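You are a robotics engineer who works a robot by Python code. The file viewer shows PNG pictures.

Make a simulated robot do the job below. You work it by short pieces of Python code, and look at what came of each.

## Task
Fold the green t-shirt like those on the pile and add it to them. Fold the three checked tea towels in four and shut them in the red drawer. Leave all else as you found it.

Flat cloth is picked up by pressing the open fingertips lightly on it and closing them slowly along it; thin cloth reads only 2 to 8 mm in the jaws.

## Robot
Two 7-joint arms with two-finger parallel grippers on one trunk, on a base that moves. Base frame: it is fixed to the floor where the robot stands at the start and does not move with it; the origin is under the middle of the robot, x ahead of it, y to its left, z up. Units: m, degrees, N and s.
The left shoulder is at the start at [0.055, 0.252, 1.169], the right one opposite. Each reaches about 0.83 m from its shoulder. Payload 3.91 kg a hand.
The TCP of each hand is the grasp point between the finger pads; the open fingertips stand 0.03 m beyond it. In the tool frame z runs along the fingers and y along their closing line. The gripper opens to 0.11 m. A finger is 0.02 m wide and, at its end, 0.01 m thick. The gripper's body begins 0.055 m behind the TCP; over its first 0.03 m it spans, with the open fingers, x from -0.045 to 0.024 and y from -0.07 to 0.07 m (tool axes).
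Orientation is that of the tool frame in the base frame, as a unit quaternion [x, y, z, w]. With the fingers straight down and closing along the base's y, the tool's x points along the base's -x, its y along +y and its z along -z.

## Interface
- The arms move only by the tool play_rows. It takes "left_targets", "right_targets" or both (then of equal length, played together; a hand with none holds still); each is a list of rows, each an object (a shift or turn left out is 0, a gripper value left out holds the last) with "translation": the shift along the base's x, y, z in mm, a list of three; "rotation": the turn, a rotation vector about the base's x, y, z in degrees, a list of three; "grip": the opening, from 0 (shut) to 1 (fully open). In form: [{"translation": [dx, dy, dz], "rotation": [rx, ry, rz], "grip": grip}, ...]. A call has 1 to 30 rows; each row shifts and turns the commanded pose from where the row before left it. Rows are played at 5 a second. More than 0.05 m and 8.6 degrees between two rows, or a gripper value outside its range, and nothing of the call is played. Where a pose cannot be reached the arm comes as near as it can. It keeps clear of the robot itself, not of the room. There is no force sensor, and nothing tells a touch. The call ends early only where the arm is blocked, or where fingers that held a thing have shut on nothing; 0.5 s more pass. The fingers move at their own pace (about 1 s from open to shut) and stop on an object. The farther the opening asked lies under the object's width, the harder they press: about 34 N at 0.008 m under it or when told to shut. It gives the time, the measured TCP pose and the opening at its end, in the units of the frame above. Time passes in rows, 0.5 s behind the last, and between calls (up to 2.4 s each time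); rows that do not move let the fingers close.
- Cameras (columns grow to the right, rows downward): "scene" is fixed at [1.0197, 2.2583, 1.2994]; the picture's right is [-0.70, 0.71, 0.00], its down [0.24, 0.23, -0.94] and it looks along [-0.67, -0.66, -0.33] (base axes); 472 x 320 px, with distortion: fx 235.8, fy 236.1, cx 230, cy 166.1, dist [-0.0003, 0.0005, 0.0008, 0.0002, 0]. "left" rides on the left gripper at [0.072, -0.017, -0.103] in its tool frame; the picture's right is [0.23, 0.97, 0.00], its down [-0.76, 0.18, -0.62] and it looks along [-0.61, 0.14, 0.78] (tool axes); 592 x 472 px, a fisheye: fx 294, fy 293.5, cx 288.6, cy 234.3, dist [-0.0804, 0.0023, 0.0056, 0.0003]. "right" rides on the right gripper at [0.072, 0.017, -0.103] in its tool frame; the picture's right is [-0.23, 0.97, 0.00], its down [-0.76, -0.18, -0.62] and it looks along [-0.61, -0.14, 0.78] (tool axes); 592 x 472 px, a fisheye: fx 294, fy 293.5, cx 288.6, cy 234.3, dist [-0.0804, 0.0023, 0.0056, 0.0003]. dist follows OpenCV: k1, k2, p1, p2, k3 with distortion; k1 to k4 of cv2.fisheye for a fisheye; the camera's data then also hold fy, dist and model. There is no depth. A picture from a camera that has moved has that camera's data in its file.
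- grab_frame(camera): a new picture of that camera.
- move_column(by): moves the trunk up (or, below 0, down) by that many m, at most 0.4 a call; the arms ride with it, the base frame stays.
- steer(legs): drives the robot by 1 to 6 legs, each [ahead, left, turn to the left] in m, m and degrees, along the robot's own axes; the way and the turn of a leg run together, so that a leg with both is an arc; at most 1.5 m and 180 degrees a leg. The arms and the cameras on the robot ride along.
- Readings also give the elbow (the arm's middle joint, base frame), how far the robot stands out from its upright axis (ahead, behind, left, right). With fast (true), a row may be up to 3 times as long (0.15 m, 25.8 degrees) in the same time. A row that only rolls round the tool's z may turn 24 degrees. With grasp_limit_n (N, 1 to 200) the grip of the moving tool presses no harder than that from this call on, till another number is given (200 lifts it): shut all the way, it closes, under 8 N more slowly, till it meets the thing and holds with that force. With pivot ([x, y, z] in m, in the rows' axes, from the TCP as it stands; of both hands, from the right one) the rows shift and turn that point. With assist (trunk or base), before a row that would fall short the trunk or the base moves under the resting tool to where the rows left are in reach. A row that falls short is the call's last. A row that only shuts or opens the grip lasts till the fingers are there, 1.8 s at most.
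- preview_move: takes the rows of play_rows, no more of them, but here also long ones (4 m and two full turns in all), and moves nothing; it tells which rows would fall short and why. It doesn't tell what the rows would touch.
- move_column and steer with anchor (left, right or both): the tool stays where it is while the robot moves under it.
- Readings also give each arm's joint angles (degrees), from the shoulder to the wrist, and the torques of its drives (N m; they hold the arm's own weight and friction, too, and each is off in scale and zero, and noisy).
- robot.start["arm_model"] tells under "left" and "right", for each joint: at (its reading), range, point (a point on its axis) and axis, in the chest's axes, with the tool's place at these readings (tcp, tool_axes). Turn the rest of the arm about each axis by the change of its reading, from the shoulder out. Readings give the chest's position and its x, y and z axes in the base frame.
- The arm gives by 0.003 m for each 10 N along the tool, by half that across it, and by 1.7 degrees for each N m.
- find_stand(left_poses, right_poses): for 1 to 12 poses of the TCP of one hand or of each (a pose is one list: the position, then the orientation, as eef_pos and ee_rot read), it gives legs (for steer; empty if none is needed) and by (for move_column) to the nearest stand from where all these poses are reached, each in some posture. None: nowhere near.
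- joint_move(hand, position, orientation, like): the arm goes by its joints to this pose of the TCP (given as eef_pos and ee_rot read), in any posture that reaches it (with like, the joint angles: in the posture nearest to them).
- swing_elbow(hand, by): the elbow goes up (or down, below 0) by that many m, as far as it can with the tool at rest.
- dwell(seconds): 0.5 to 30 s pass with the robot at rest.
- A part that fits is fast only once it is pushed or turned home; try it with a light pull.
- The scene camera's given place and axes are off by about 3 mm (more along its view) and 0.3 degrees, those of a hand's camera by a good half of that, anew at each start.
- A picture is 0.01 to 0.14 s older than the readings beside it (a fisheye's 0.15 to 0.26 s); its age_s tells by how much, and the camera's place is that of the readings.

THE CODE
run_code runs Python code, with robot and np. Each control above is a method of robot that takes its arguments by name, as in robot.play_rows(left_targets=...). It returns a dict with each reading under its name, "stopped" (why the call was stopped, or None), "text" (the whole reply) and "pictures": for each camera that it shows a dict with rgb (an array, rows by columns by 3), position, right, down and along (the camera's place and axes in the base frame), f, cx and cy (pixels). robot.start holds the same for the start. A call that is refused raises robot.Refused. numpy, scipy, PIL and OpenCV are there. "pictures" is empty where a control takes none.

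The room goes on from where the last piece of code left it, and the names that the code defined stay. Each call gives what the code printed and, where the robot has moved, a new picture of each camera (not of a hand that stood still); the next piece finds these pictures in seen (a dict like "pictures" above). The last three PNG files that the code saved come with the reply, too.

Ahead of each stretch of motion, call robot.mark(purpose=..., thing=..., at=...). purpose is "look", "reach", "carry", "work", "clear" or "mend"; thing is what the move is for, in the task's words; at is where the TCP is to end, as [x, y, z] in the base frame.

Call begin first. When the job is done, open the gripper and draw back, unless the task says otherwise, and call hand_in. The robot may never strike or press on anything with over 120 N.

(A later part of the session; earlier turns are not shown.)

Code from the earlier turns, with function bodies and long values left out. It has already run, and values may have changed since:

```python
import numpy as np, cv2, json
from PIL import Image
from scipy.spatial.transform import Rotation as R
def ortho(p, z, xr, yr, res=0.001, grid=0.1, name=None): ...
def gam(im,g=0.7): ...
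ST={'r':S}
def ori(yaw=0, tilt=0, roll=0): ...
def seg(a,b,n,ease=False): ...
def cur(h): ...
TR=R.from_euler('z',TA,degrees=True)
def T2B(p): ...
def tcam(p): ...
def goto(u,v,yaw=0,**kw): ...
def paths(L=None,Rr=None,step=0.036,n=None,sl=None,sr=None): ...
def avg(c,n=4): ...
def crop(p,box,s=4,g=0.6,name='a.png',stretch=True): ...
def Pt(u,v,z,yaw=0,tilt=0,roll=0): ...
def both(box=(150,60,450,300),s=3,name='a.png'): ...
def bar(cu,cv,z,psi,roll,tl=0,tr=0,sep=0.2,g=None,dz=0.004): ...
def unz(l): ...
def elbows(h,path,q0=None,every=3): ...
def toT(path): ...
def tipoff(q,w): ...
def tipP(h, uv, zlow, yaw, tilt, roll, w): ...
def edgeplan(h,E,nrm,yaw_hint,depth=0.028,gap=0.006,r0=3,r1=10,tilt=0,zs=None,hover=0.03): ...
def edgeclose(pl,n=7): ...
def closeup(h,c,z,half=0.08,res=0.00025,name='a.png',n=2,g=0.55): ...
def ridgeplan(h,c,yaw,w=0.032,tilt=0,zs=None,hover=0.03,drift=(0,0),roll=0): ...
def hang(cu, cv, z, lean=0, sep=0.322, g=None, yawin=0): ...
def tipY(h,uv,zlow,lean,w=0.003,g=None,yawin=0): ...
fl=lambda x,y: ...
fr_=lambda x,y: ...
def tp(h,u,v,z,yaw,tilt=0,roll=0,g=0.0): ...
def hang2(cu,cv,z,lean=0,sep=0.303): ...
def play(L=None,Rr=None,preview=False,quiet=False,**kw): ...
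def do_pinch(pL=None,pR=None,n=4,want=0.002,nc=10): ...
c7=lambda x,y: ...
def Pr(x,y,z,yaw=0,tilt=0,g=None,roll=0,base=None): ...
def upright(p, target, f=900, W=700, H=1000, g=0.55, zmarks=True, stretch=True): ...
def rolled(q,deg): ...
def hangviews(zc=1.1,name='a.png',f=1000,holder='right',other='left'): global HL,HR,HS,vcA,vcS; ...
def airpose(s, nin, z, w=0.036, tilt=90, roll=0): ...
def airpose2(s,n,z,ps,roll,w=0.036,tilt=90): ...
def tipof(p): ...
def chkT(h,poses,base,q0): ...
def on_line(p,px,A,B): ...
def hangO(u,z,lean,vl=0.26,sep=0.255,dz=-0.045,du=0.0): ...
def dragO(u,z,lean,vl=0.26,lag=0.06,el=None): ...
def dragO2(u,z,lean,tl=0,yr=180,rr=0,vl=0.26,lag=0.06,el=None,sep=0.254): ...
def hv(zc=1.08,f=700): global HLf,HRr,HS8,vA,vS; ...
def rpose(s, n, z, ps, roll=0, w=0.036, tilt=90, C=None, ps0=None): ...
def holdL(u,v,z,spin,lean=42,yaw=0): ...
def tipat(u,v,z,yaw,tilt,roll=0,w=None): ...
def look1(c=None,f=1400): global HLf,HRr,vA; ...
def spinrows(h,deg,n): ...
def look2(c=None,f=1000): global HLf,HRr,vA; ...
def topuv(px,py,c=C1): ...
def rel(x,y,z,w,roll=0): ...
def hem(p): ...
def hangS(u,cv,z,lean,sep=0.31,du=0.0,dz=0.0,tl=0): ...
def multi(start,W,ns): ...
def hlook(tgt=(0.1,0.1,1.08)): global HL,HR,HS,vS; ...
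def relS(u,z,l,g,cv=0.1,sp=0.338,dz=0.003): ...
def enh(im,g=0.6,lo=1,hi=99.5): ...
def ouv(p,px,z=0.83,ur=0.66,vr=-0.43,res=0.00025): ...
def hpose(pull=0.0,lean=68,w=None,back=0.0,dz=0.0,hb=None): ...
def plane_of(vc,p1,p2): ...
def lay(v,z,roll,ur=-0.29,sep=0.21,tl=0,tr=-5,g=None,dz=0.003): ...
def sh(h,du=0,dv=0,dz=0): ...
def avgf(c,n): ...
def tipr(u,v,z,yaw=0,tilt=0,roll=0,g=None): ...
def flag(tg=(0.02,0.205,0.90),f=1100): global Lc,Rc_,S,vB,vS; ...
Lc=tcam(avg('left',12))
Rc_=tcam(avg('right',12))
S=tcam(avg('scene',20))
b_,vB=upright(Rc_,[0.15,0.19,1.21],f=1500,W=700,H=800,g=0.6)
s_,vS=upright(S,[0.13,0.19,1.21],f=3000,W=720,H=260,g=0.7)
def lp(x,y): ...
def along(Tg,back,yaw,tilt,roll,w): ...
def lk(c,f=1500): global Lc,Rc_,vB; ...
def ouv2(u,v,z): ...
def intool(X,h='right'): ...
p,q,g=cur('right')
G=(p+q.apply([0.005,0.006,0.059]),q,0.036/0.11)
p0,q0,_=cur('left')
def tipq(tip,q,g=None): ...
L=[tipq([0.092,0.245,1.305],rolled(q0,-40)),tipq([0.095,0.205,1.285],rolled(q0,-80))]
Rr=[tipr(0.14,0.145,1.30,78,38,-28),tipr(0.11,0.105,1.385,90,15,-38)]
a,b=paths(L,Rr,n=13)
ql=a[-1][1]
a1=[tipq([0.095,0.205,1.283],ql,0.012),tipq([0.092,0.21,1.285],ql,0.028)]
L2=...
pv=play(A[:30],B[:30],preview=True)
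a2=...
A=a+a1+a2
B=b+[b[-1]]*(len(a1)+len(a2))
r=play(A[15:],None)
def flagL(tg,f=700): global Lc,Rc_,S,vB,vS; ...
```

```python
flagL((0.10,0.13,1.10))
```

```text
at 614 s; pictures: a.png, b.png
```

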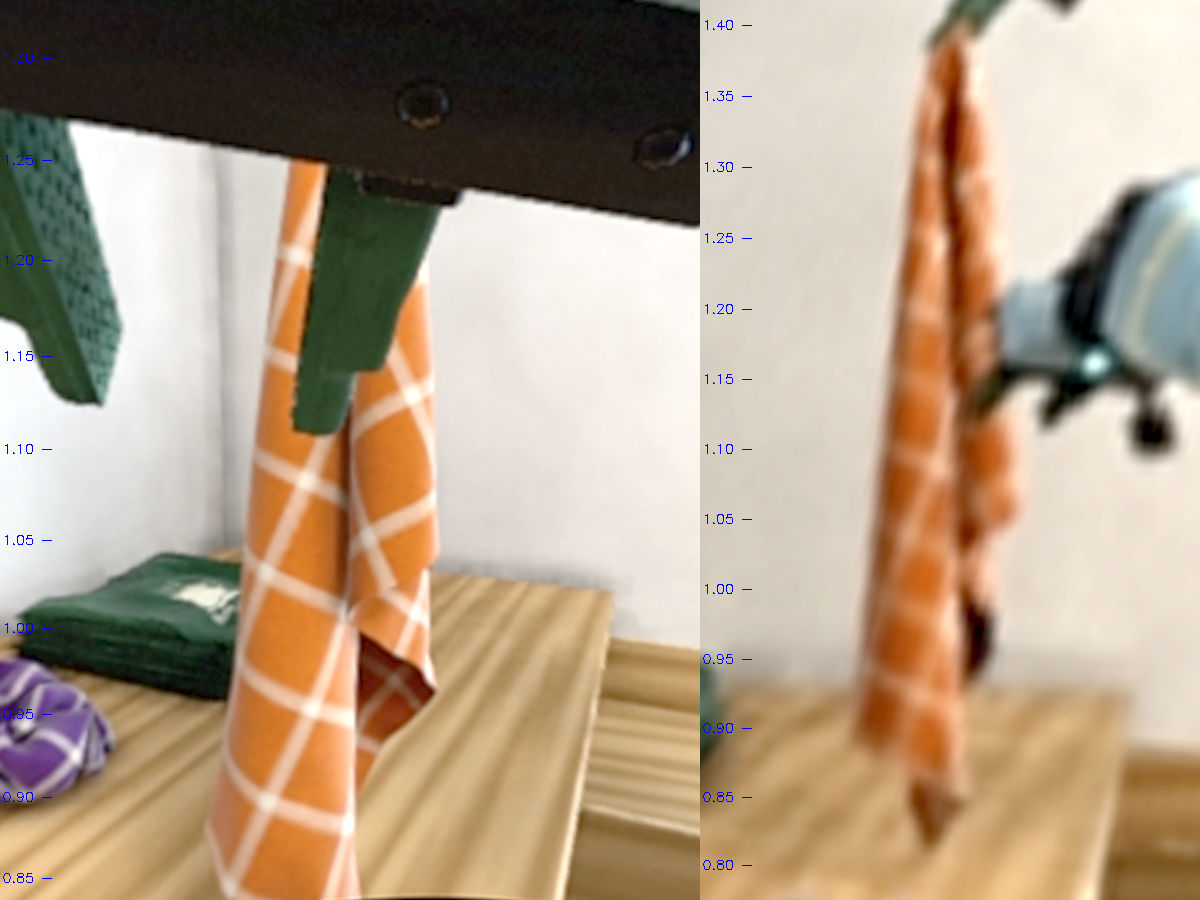

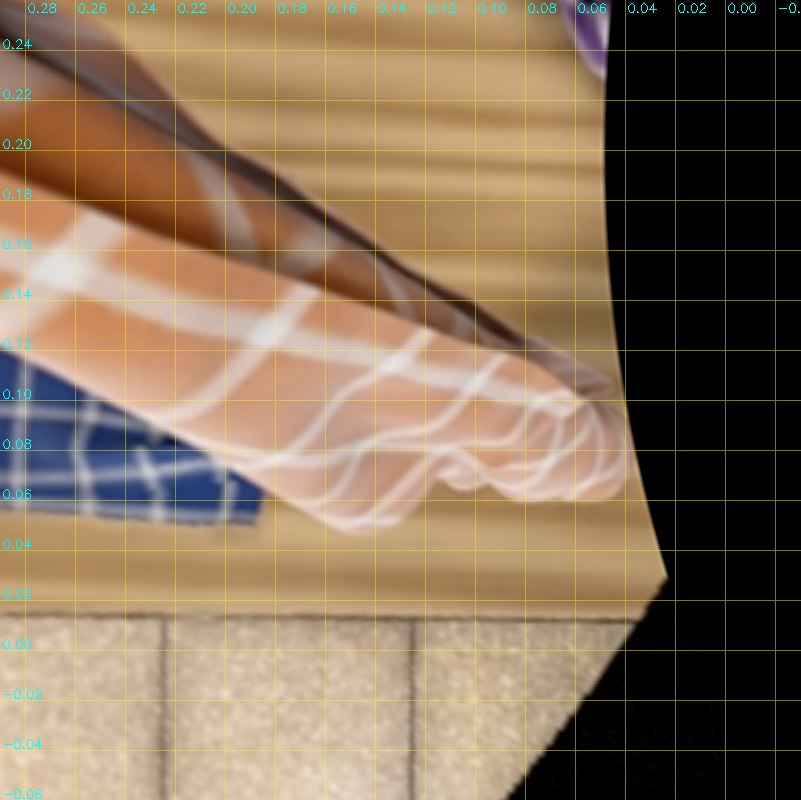

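```python
Lc=tcam(avg('left',24)); b_,vB=upright(Lc,(0.08,0.14,1.07),f=1800,W=800,H=1000,g=0.7); Image.fromarray(b_).save('a.png'); print(Lc['position'])
Rc_=tcam(avg('right',12)); crop(Rc_,(270,0,480,240),s=4,g=0.7,name='b.png')
```

```text
[-0.0465  0.4755  1.1425]
at 616 s; pictures: a.png, b.png
```

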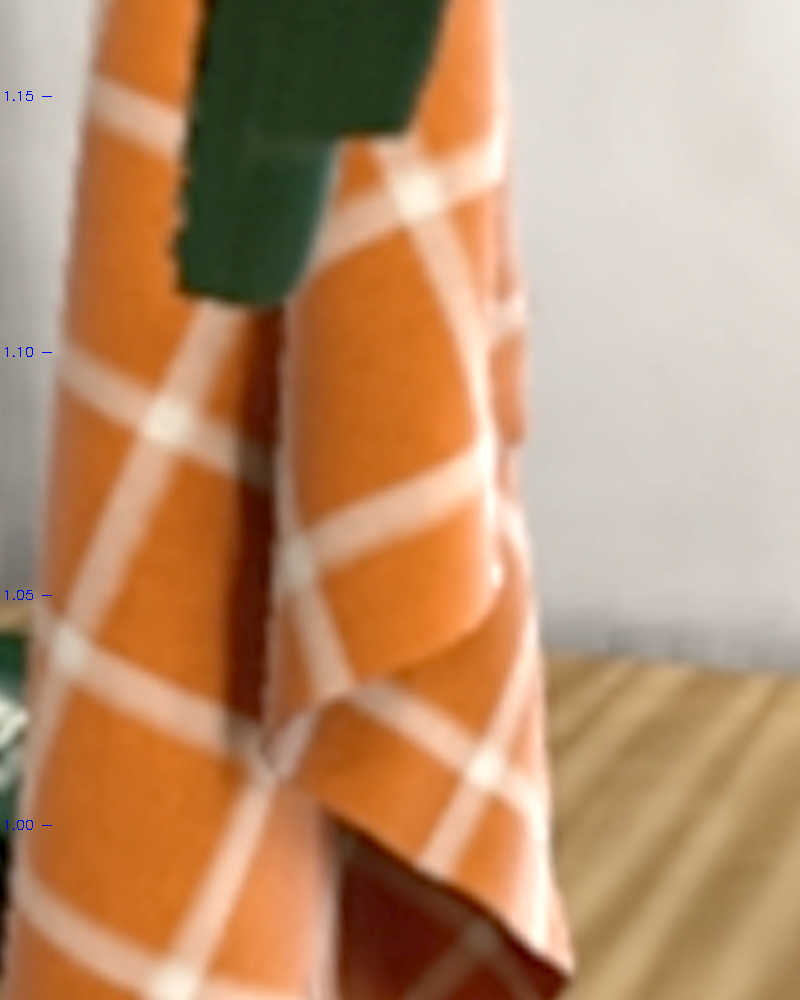

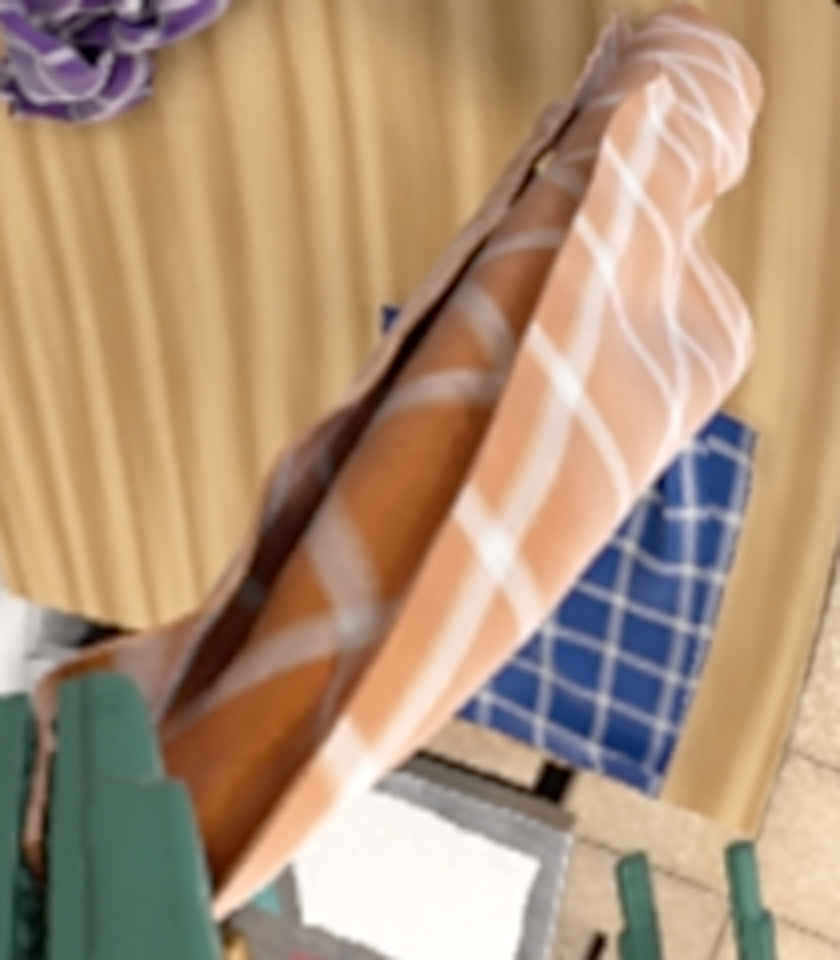

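```python
p,q,_=cur('right'); P1=(p+np.array([0,0,0.012]),q,None)
n=13; t=np.arange(1,n+1)/n; s=0.55*t+0.45*(3*t*t-2*t**3)
b=[(P1[0],rolled(q,5),None)]+[(P1[0].copy(),rolled(q,5+135*x),None) for x in s]
print((TR.inv()*b[-1][1]).apply([-1,0,0]))
a,_=paths([tipr(0.02,0.29,1.10,-42,66,8,0.036)],None,n=len(b))
pv=play(a,b,preview=True); print(pv['text'][:500])
if 'every row' in pv['text']: r=play(a,b)
```

```text
[ 0.6286 -0.7399  0.2395]
PREVIEW left hand would fall short: row 12, 13, 14 (row 12: joint 4 at its end (1 is at the shoulder); short by 0.006 m and 2.0 degrees; the last pose is in reach with the trunk moved by 0.05 m; with assist the robot looks for a place from which the rows are in reach)
left hand would fall short: row 12, 13, 14 (row 12: joint 4 at its end (1 is at the shoulder); short by 0.006 m and 2.0 degrees; the last pose is in reach with the trunk moved by 0.05 m; with assist the robot looks for a place from which the rows are in reach)
at 616 s; pictures: scene
```

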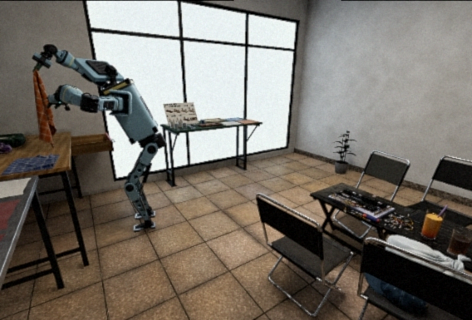

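```python
flagL((0.10,0.13,1.10),f=900)
```

```text
at 616 s; pictures: a.png, b.png
```

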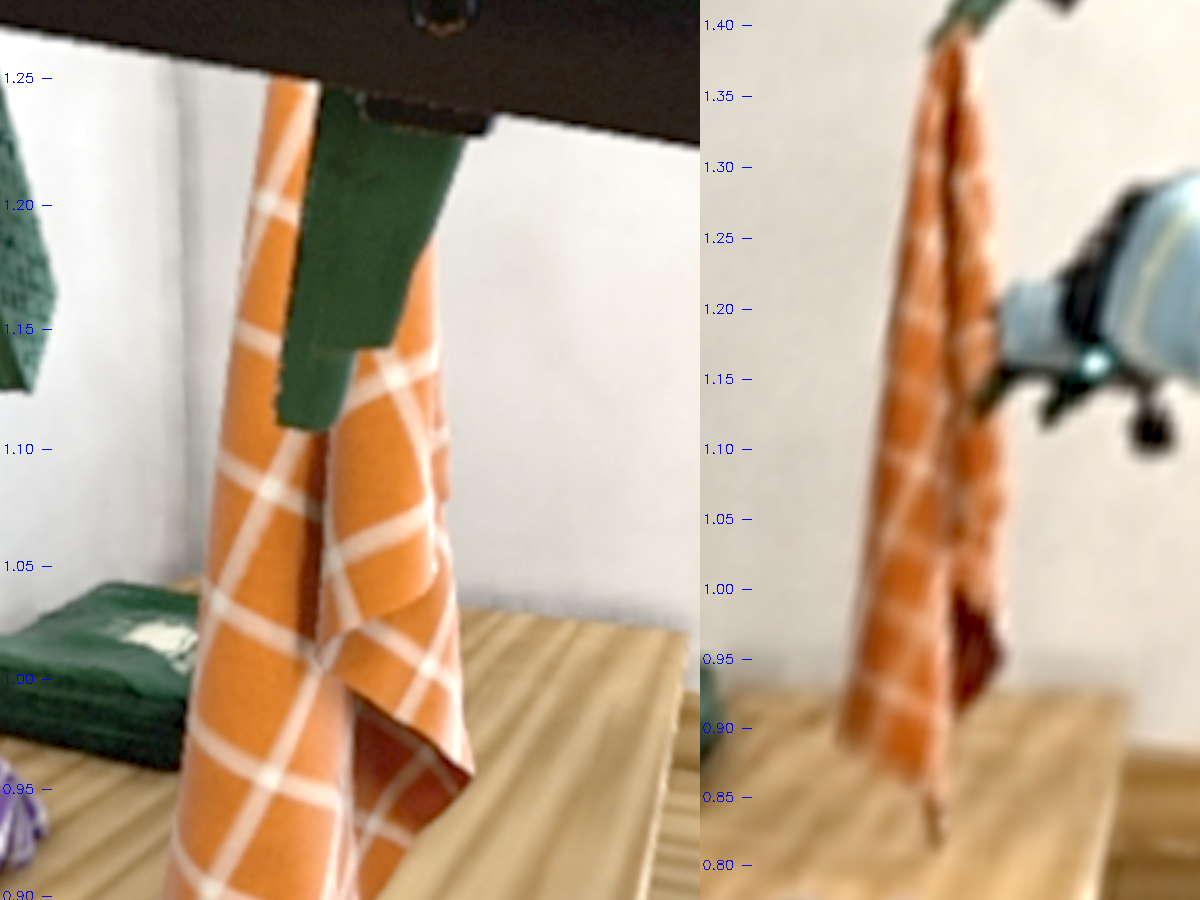

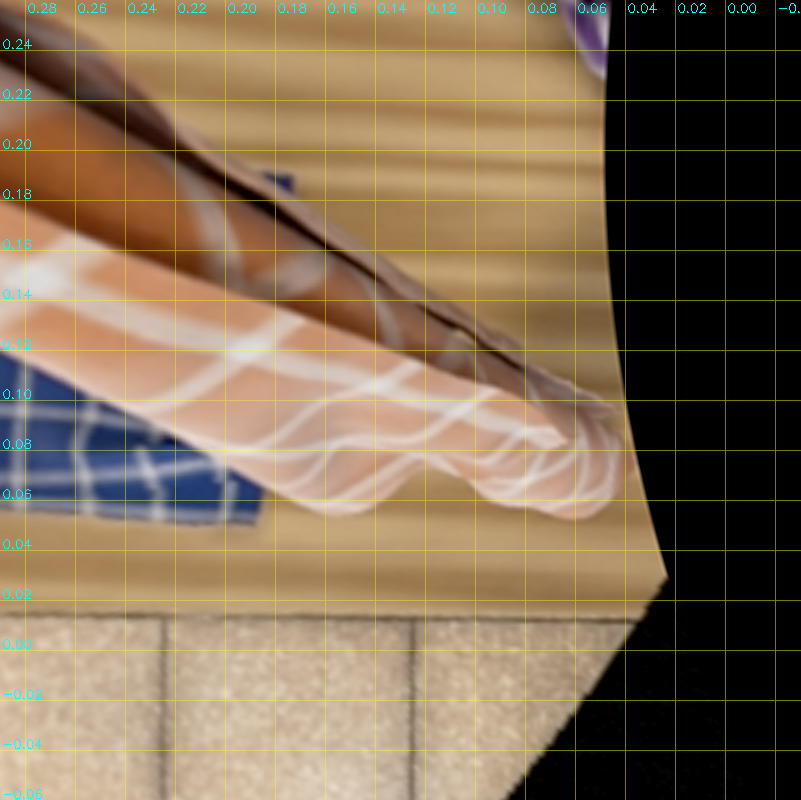

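```python
pv=play(None,b,preview=True); print(pv['text'][:500])
if 'every row' in pv['text']: r=play(None,b)
```

```text
PREVIEW every row is in reach
every row is in reach
t=619.2 stopped=None base=[0.1597, 0.2244, -28.6] chest=[0.1939, 0.2063, 1.1782]
 left p=[0.6817 0.1938 1.1549] w=0.0369 q=[121.3, 76.5, -82.1, 132.6, 81.6, -42.9, 14.0] elbow=[0.5741, 0.647, 1.1892] err=[ 0.7 -0.5  0. ]
 right p=[ 0.6858 -0.0878  1.4196] w=0.0021 q=[153.2, 4.6, -87.7, 38.6, 112.1, -83.0, 70.7] elbow=[0.3159, -0.143, 1.3848] err=[ 0.1  0.4 -0.2]
at 619 s; pictures: scene, right
```

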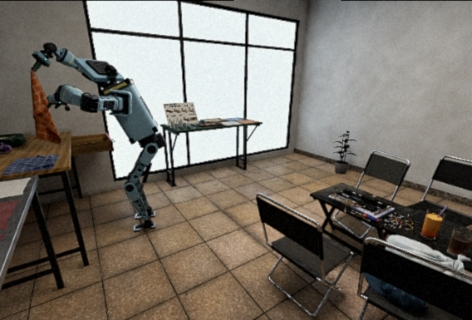

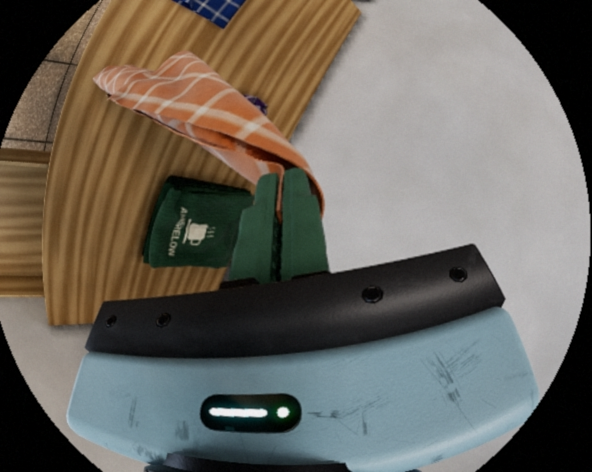

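```python
flagL((0.10,0.13,1.10),f=900)
```

```text
at 621 s; pictures: a.png, b.png
```

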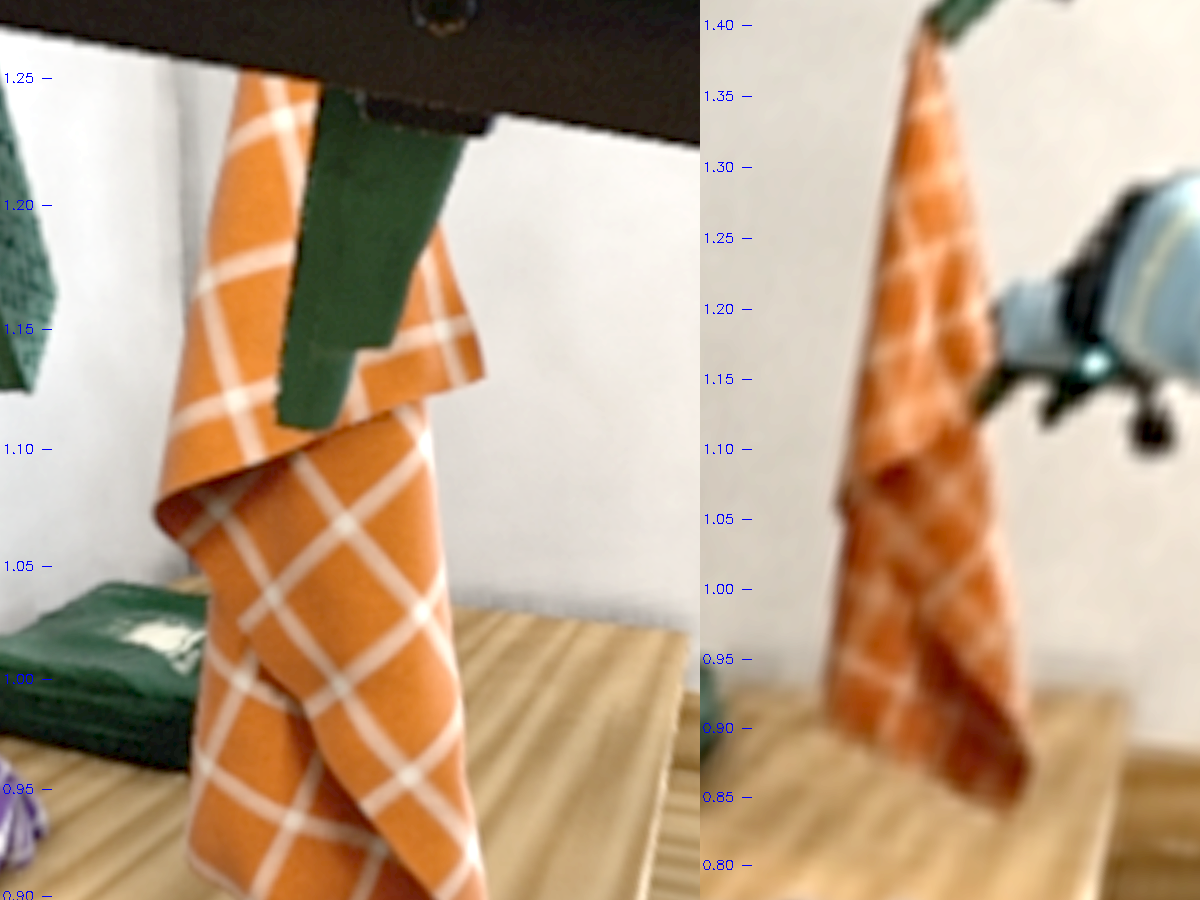

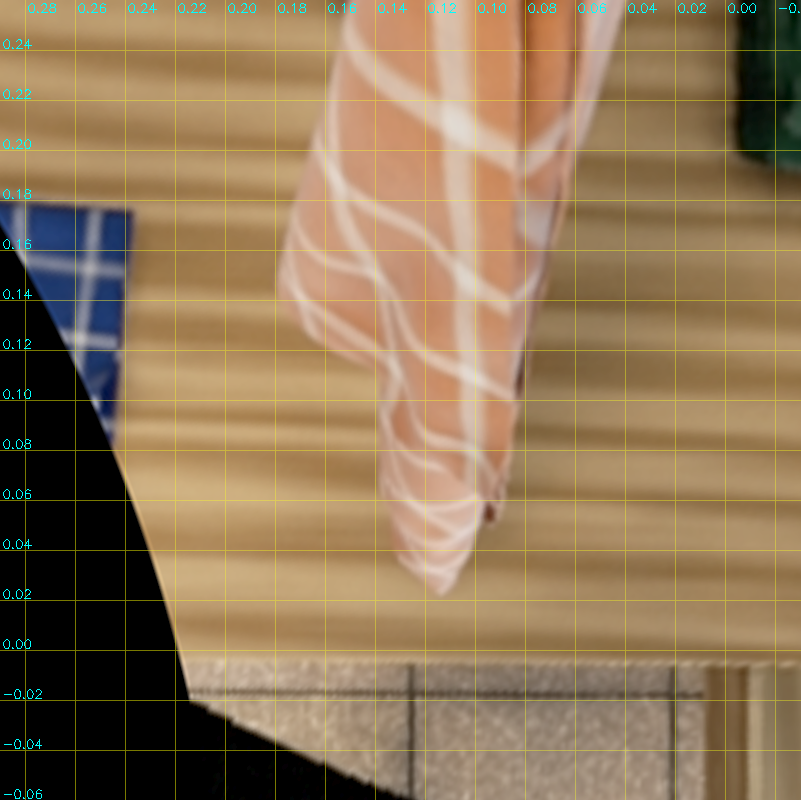

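```python
b=spinrows('right',80,10)
pv=play(None,b,preview=True); print(pv['text'][:500])
if 'every row' in pv['text']: r=play(None,b)
```

```text
PREVIEW every row is in reach
every row is in reach
t=623.7 stopped=None base=[0.1597, 0.2244, -28.6] chest=[0.1938, 0.2064, 1.178]
 left p=[0.6816 0.1939 1.1549] w=0.0369 q=[121.3, 76.5, -82.0, 132.6, 81.6, -42.9, 14.0] elbow=[0.5741, 0.647, 1.1892] err=[ 0.6 -0.4  0. ]
 right p=[ 0.6857 -0.0885  1.4202] w=0.0021 q=[155.8, 5.1, -95.2, 39.7, 119.2, -80.0, 149.7] elbow=[0.3079, -0.142, 1.3928] err=[ 0.  -0.3  0.4]
at 624 s; pictures: scene, right
```

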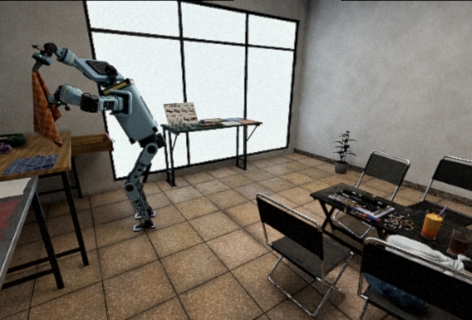

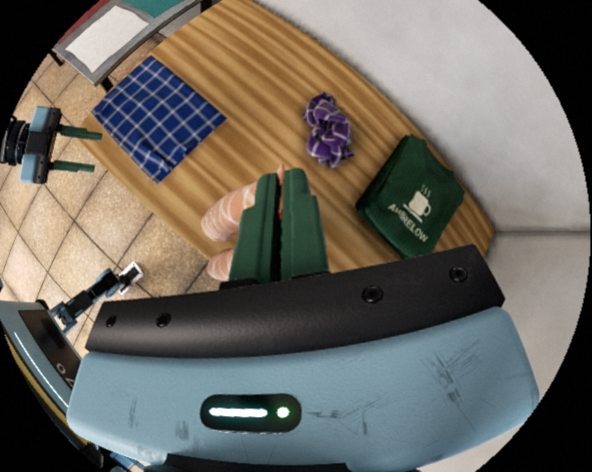

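```python
flagL((0.10,0.13,1.10),f=900)
```

```text
at 626 s; pictures: a.png, b.png
```

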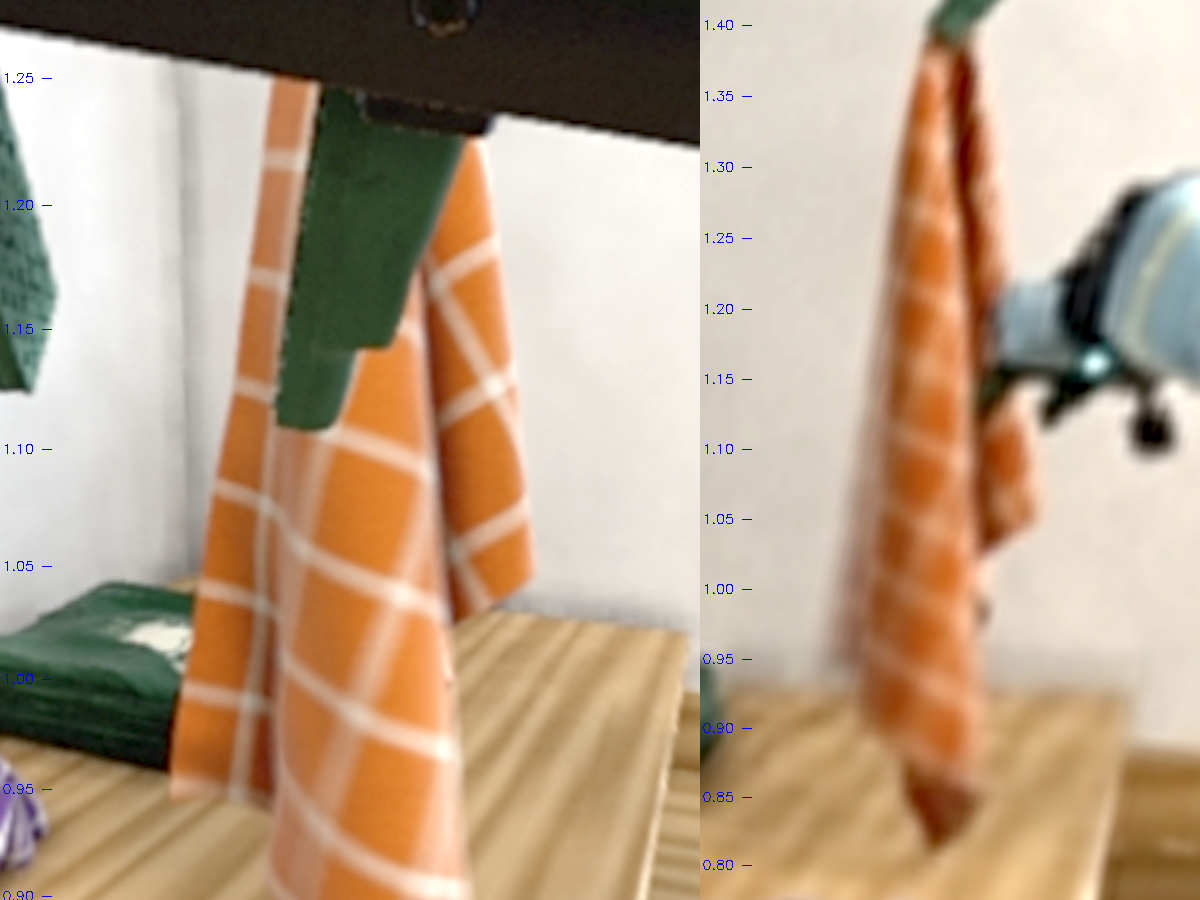

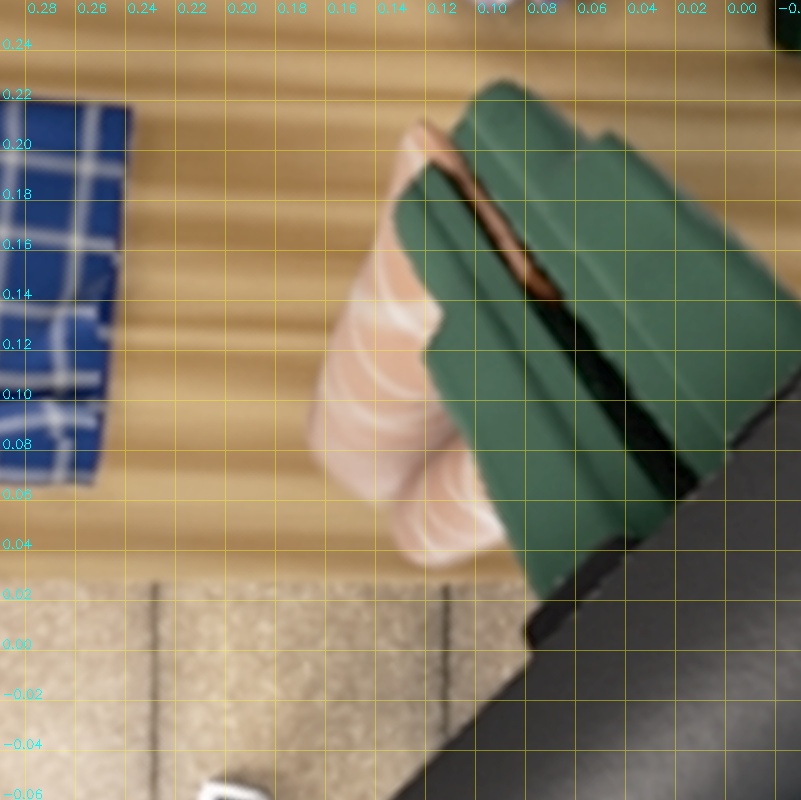

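```python
flagL((0.10,0.13,1.10),f=900); crop(Rc_,(180,140,340,300),s=5,g=0.7,name='b.png')
```

```text
at 629 s; pictures: a.png, b.png
```

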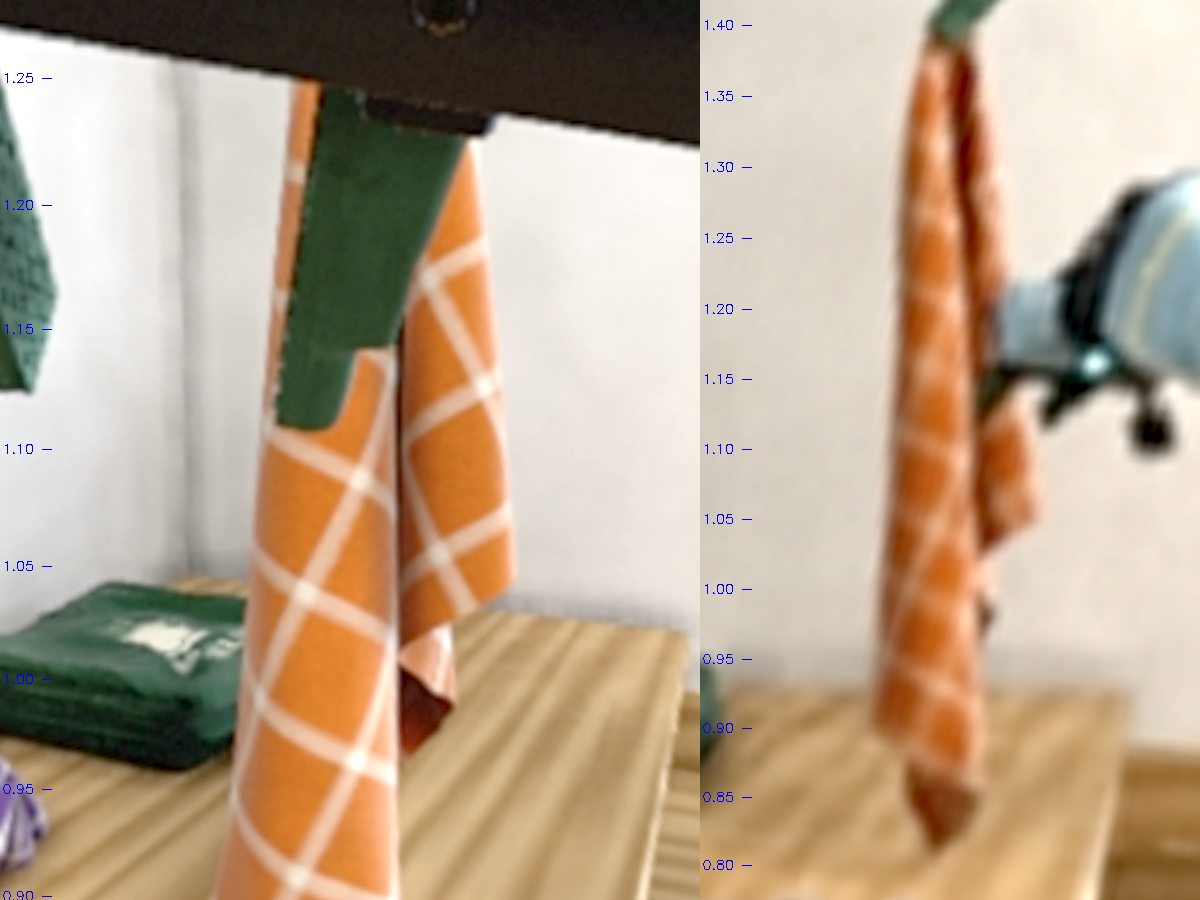

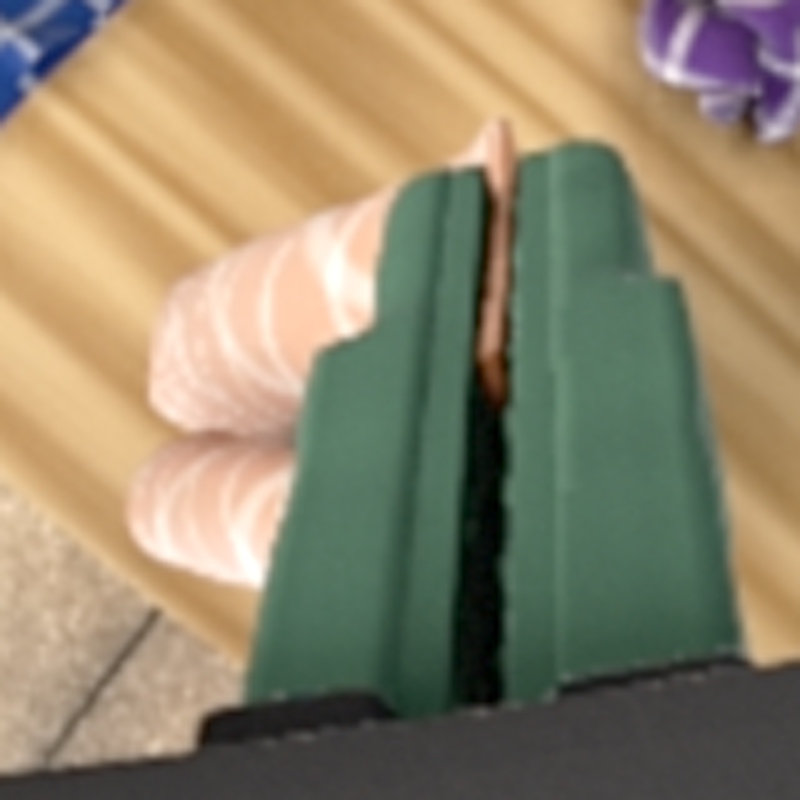

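```python
def holdR(u,v,z,h,lean,beta):
    # hem side (tool -x) toward bearing h; wrist leaning by 'lean' toward bearing beta
    b_=np.radians(beta); ax=np.array([-np.sin(b_),np.cos(b_),0])
    q=R.from_rotvec(ax*np.radians(lean))*ori(h,0,0); return (T2B(np.array([u,v,z])-q.apply([0,0,0.03])),TR*q,None)
q=(TR.inv()*cur('right')[1]); z=q.apply([0,0,1]); print('beta',np.degrees(np.arctan2(-z[1],-z[0])),'lean',np.degrees(np.arccos(-z[2])),q.apply([-1,0,0]))
for base in[(-0.489,0.288,-16),(-0.40,0.263,-16),(-0.37,0.28,-16)]:
    print(base)
    for dz in(0,0.08):
        chkT('right',[holdR(0.07,0.07,1.39-dz,295,12,200),holdR(0.07,0.07,1.39-dz,295,20,200)],base,ST['r']['right_joint angles'])
```

```text
beta -156.4802825834631 lean 40.43343753386888 [-0.3845 -0.7399 -0.552 ]
(-0.489, 0.288, -16)
right [0.064 0.068 1.419] [ 156.   -4.  -96.   22.  117. -109.   81.] e=29.3mm 5.0deg elbow [-0.25  0.01  1.39]
right [0.06  0.066 1.418] [ 156.   -5.  -95.   18.  116. -106.   79.] e=18.4mm 2.0deg elbow [-0.25  0.02  1.39]
right [0.064 0.068 1.339] [ 150.   -4.  -97.   24.  116. -107.   82.] e=0.2mm 0.0deg elbow [-0.23  0.01  1.36]
right [0.06  0.066 1.338] [151.   8. -95.  47. 116. -95.  92.] e=0.0mm 0.0deg elbow [-0.25 -0.06  1.37]
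(-0.4, 0.263, -16)
right [0.064 0.068 1.419] [ 162.    4.  -96.   40.  125. -112.   94.] e=0.1mm 0.0deg elbow [-0.2  -0.05  1.42]
right [0.06  0.066 1.418] [ 163.   12.  -94.   55.  124. -102.  100.] e=0.1mm 0.0deg elbow [-0.22 -0.09  1.42]
right [0.064 0.068 1.339] [ 155.   15.  -92.   66.  121. -102.  106.] e=0.0mm 0.0deg elbow [-0.19 -0.11  1.39]
right [0.06  0.066 1.338] [156.  20. -91.  76. 118. -93. 110.] e=0.0mm 0.0deg elbow [-0.21 -0.14  1.39]
(-0.37, 0.28, -16)
right [0.064 0.068 1.419] [ 162.   12.  -91.   53.  124. -112.  100.] e=0.1mm 0.0deg elbow [-0.18 -0.07  1.42]
right [0.06  0.066 1.418] [ 163.   18.  -90.   64.  123. -103.  104.] e=0.0mm 0.0deg elbow [-0.2  -0.11  1.42]
right [0.064 0.068 1.339] [ 157.   21.  -91.   75.  122. -102.  109.] e=0.0mm 0.0deg elbow [-0.18 -0.13  1.39]
right [0.06  0.066 1.338] [157.  26. -90.  84. 119. -94. 112.] e=0.0mm 0.0deg elbow [-0.2  -0.15  1.39]
at 629 s; pictures: none, as the robot has not moved
```

```python
robot.mark(purpose='mend',thing='orange checked tea towel: present the second corner',at=list(map(float,T2B([0.085,0.07,1.42]))))
r=goto(-0.40,0.263,-16,anchor='right')
Rr=[holdR(0.082,0.07,1.395,288,14,200)]
L=[tipr(0.09,0.30,1.13,-70,62,8,0.036)]
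a,b=paths(L,Rr,n=12)
pv=play(a,b,preview=True); print(pv['text'][:500])
if 'every row' in pv['text']: r=play(a,b)
```

```text
t=632.0 stopped=None base=[0.2456, 0.1786, -28.6] chest=[0.2762, 0.1628, 1.1779]
 left p=[0.7637 0.1511 1.1546] w=0.0369 q=[121.3, 76.6, -82.0, 132.7, 81.7, -42.9, 14.0] elbow=[0.6549, 0.604, 1.1891] err=[0. 0. 0.]
 right p=[ 0.6861 -0.088   1.4203] w=0.0021 q=[163.1, 18.1, -94.4, 70.2, 119.3, -76.6, 167.6] elbow=[0.3231, -0.2338, 1.4169] err=[0. 0. 0.]
baseT [ -0.3955   0.2616 -16.    ]
PREVIEW every row is in reach
every row is in reach
t=635.0 stopped=None base=[0.2457, 0.1785, -28.6] chest=[0.276, 0.1629, 1.1778]
 left p=[0.7224 0.1364 1.1444] w=0.0369 q=[118.7, 76.6, -81.8, 136.7, 84.3, -37.6, 9.1] elbow=[0.656, 0.6039, 1.184] err=[-0.   0.2  0.5]
 right p=[ 0.6616 -0.1136  1.4249] w=0.0021 q=[160.1, 2.0, -90.5, 36.1, 119.0, -113.0, 99.5] elbow=[0.382, -0.16, 1.413] err=[-1.  -0.1  0.8]
at 635 s; pictures: scene, right, left
```

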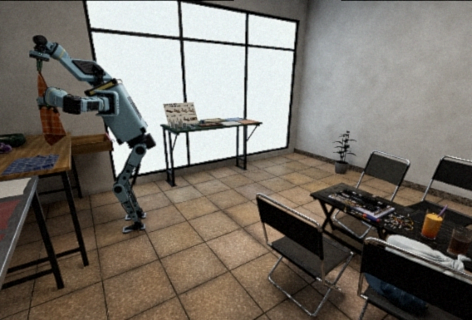

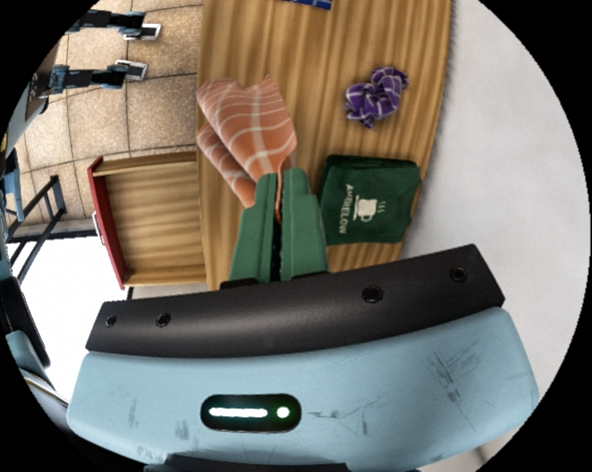

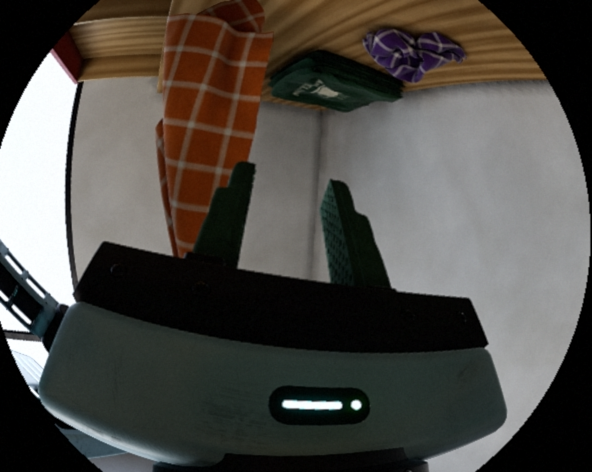

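```python
flagL((0.085,0.10,1.10),f=900)
```

```text
at 637 s; pictures: a.png, b.png
```

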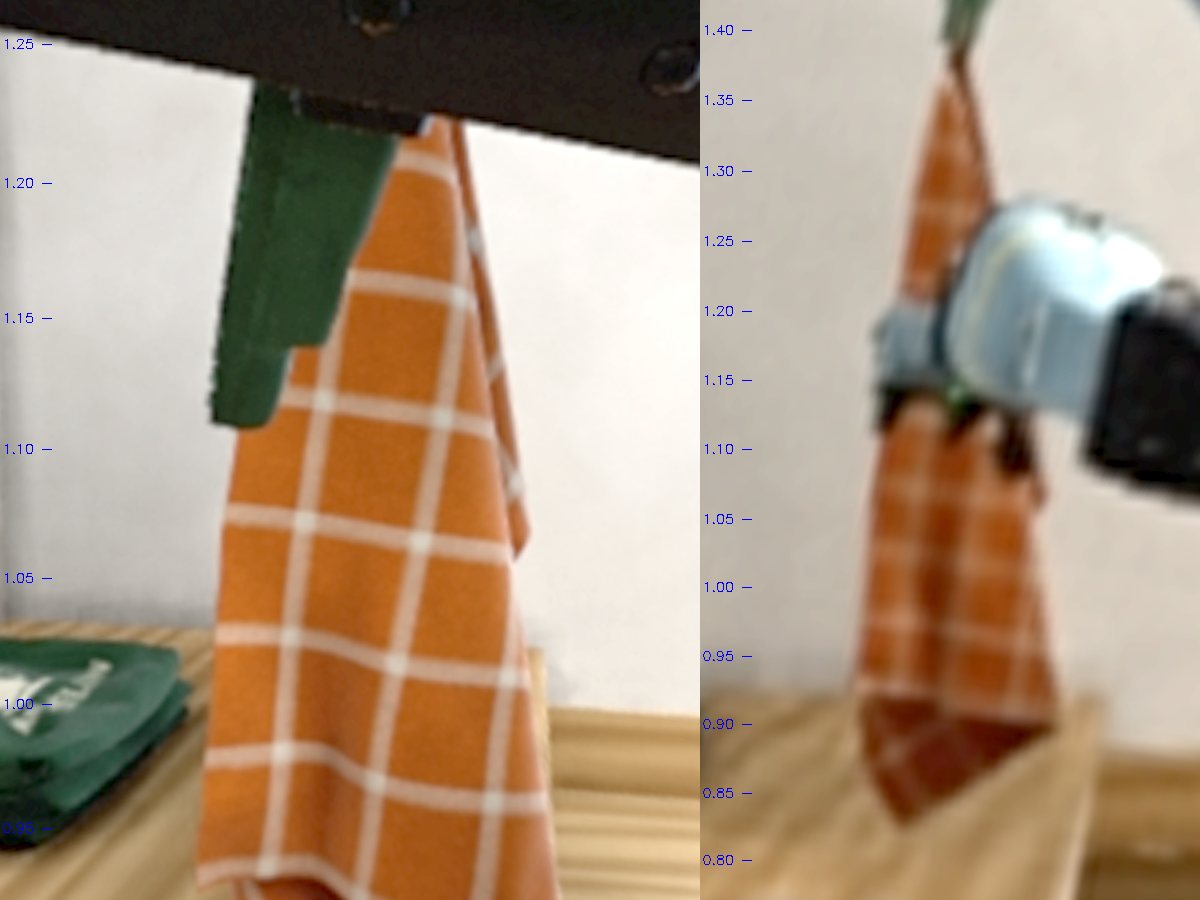

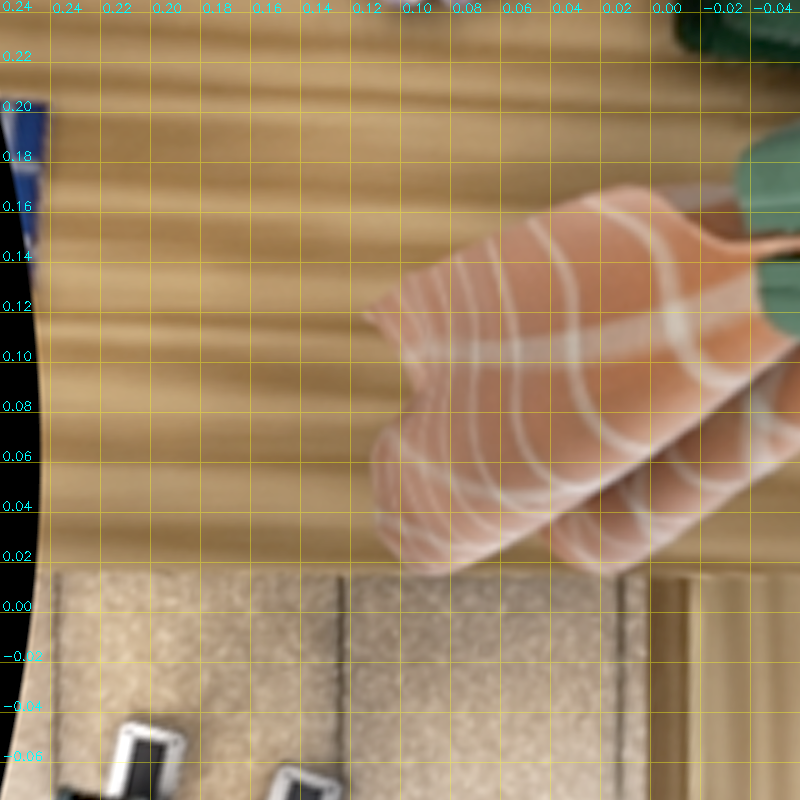

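```python
b=spinrows('right',-85,11)
pv=play(None,b,preview=True); print(pv['text'][:500])
if 'every row' in pv['text']: r=play(None,b)
```

```text
PREVIEW every row is in reach
every row is in reach
t=640.4 stopped=None base=[0.2457, 0.1785, -28.6] chest=[0.2761, 0.163, 1.177]
 left p=[0.7226 0.1365 1.1443] w=0.0369 q=[118.9, 76.6, -81.7, 136.7, 84.5, -37.7, 9.1] elbow=[0.6557, 0.6039, 1.1828] err=[0.2 0.3 0.4]
 right p=[ 0.6628 -0.1135  1.4247] w=0.0021 q=[157.9, 1.4, -82.6, 35.2, 111.5, -115.6, 15.2] elbow=[0.39, -0.1612, 1.4051] err=[0.2 0.  0.6]
at 640 s; pictures: scene, right
```

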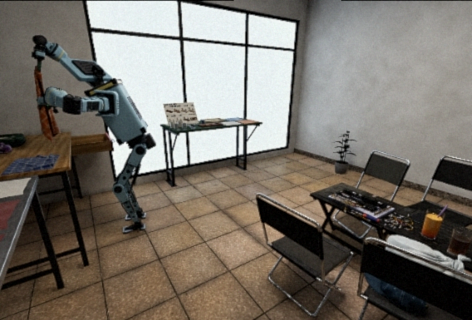

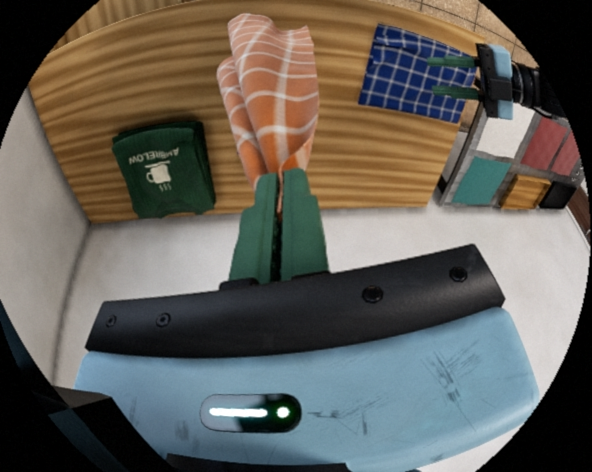

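```python
flagL((0.10,0.10,1.10),f=900)
```

```text
at 641 s; pictures: a.png, b.png
```

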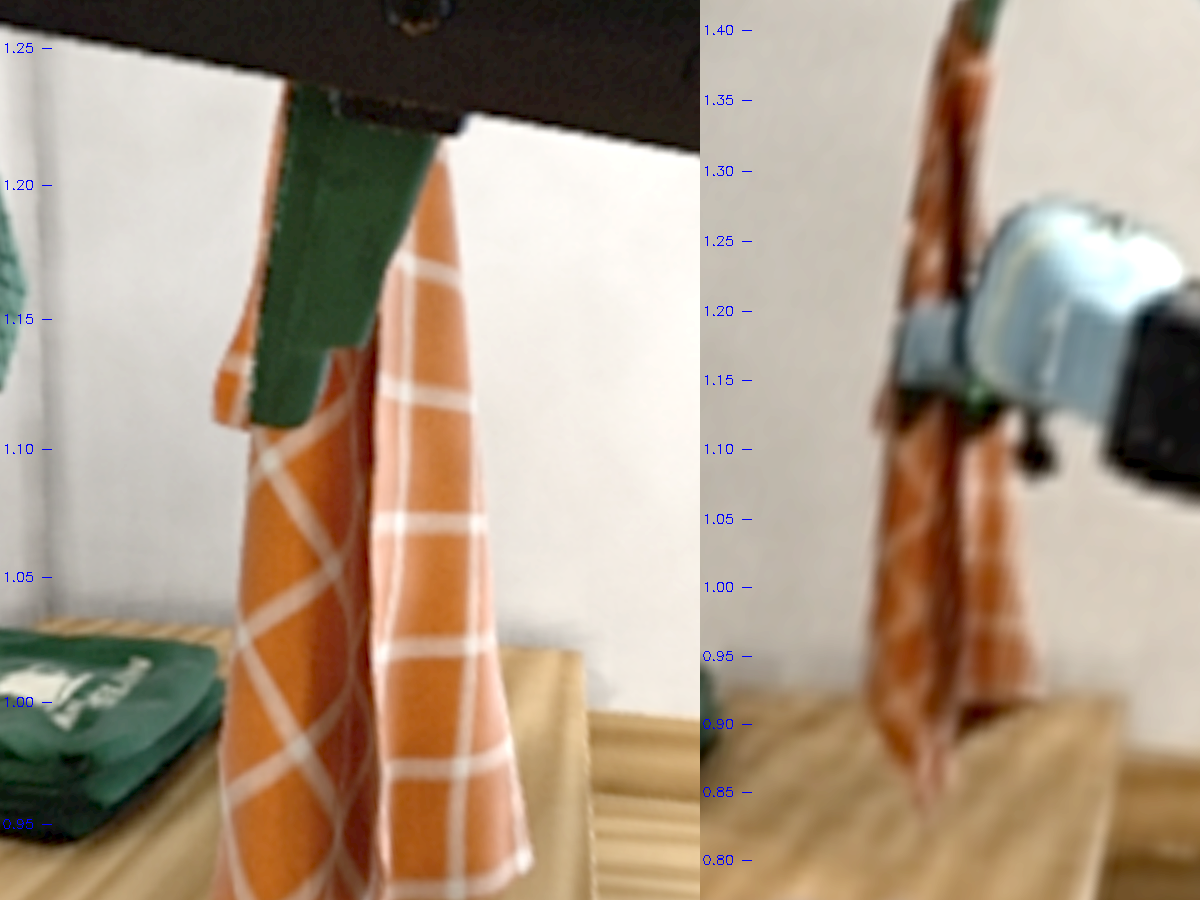

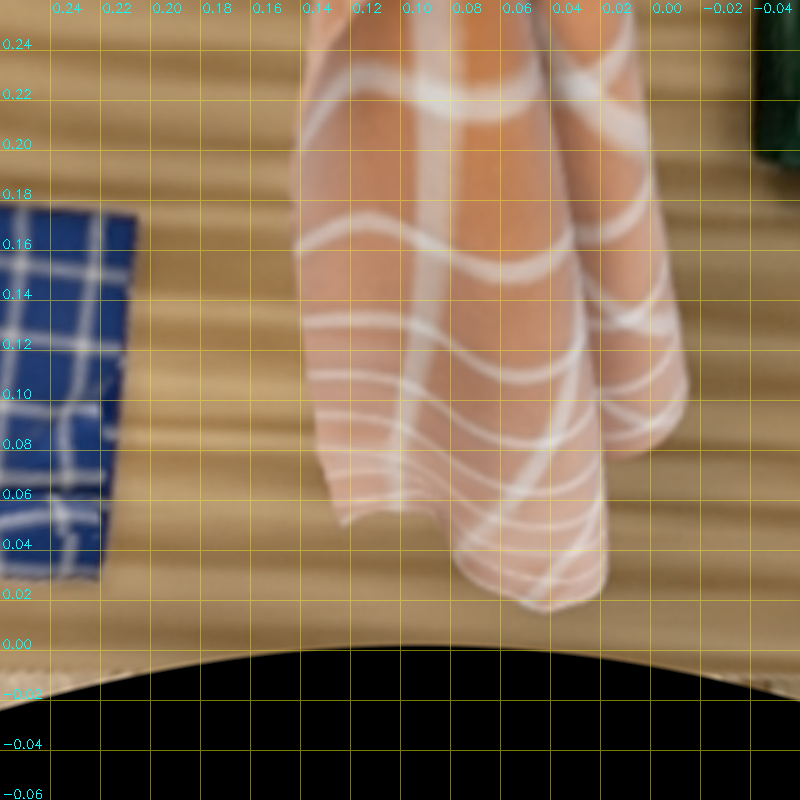

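```python
Lc=tcam(avg('left',16)); S=tcam(avg('scene',40))
b_,vB=upright(Lc,(0.135,0.10,1.13),f=2000,W=600,H=800,g=0.6); s_,vS=upright(S,(0.12,0.10,1.13),f=8000,W=600,H=800,g=0.7)
Image.fromarray(np.hstack([b_,s_])).save('a.png'); print(Lc['position'])
```

```text
[0.0218 0.4371 1.1275]
at 641 s; pictures: a.png
```

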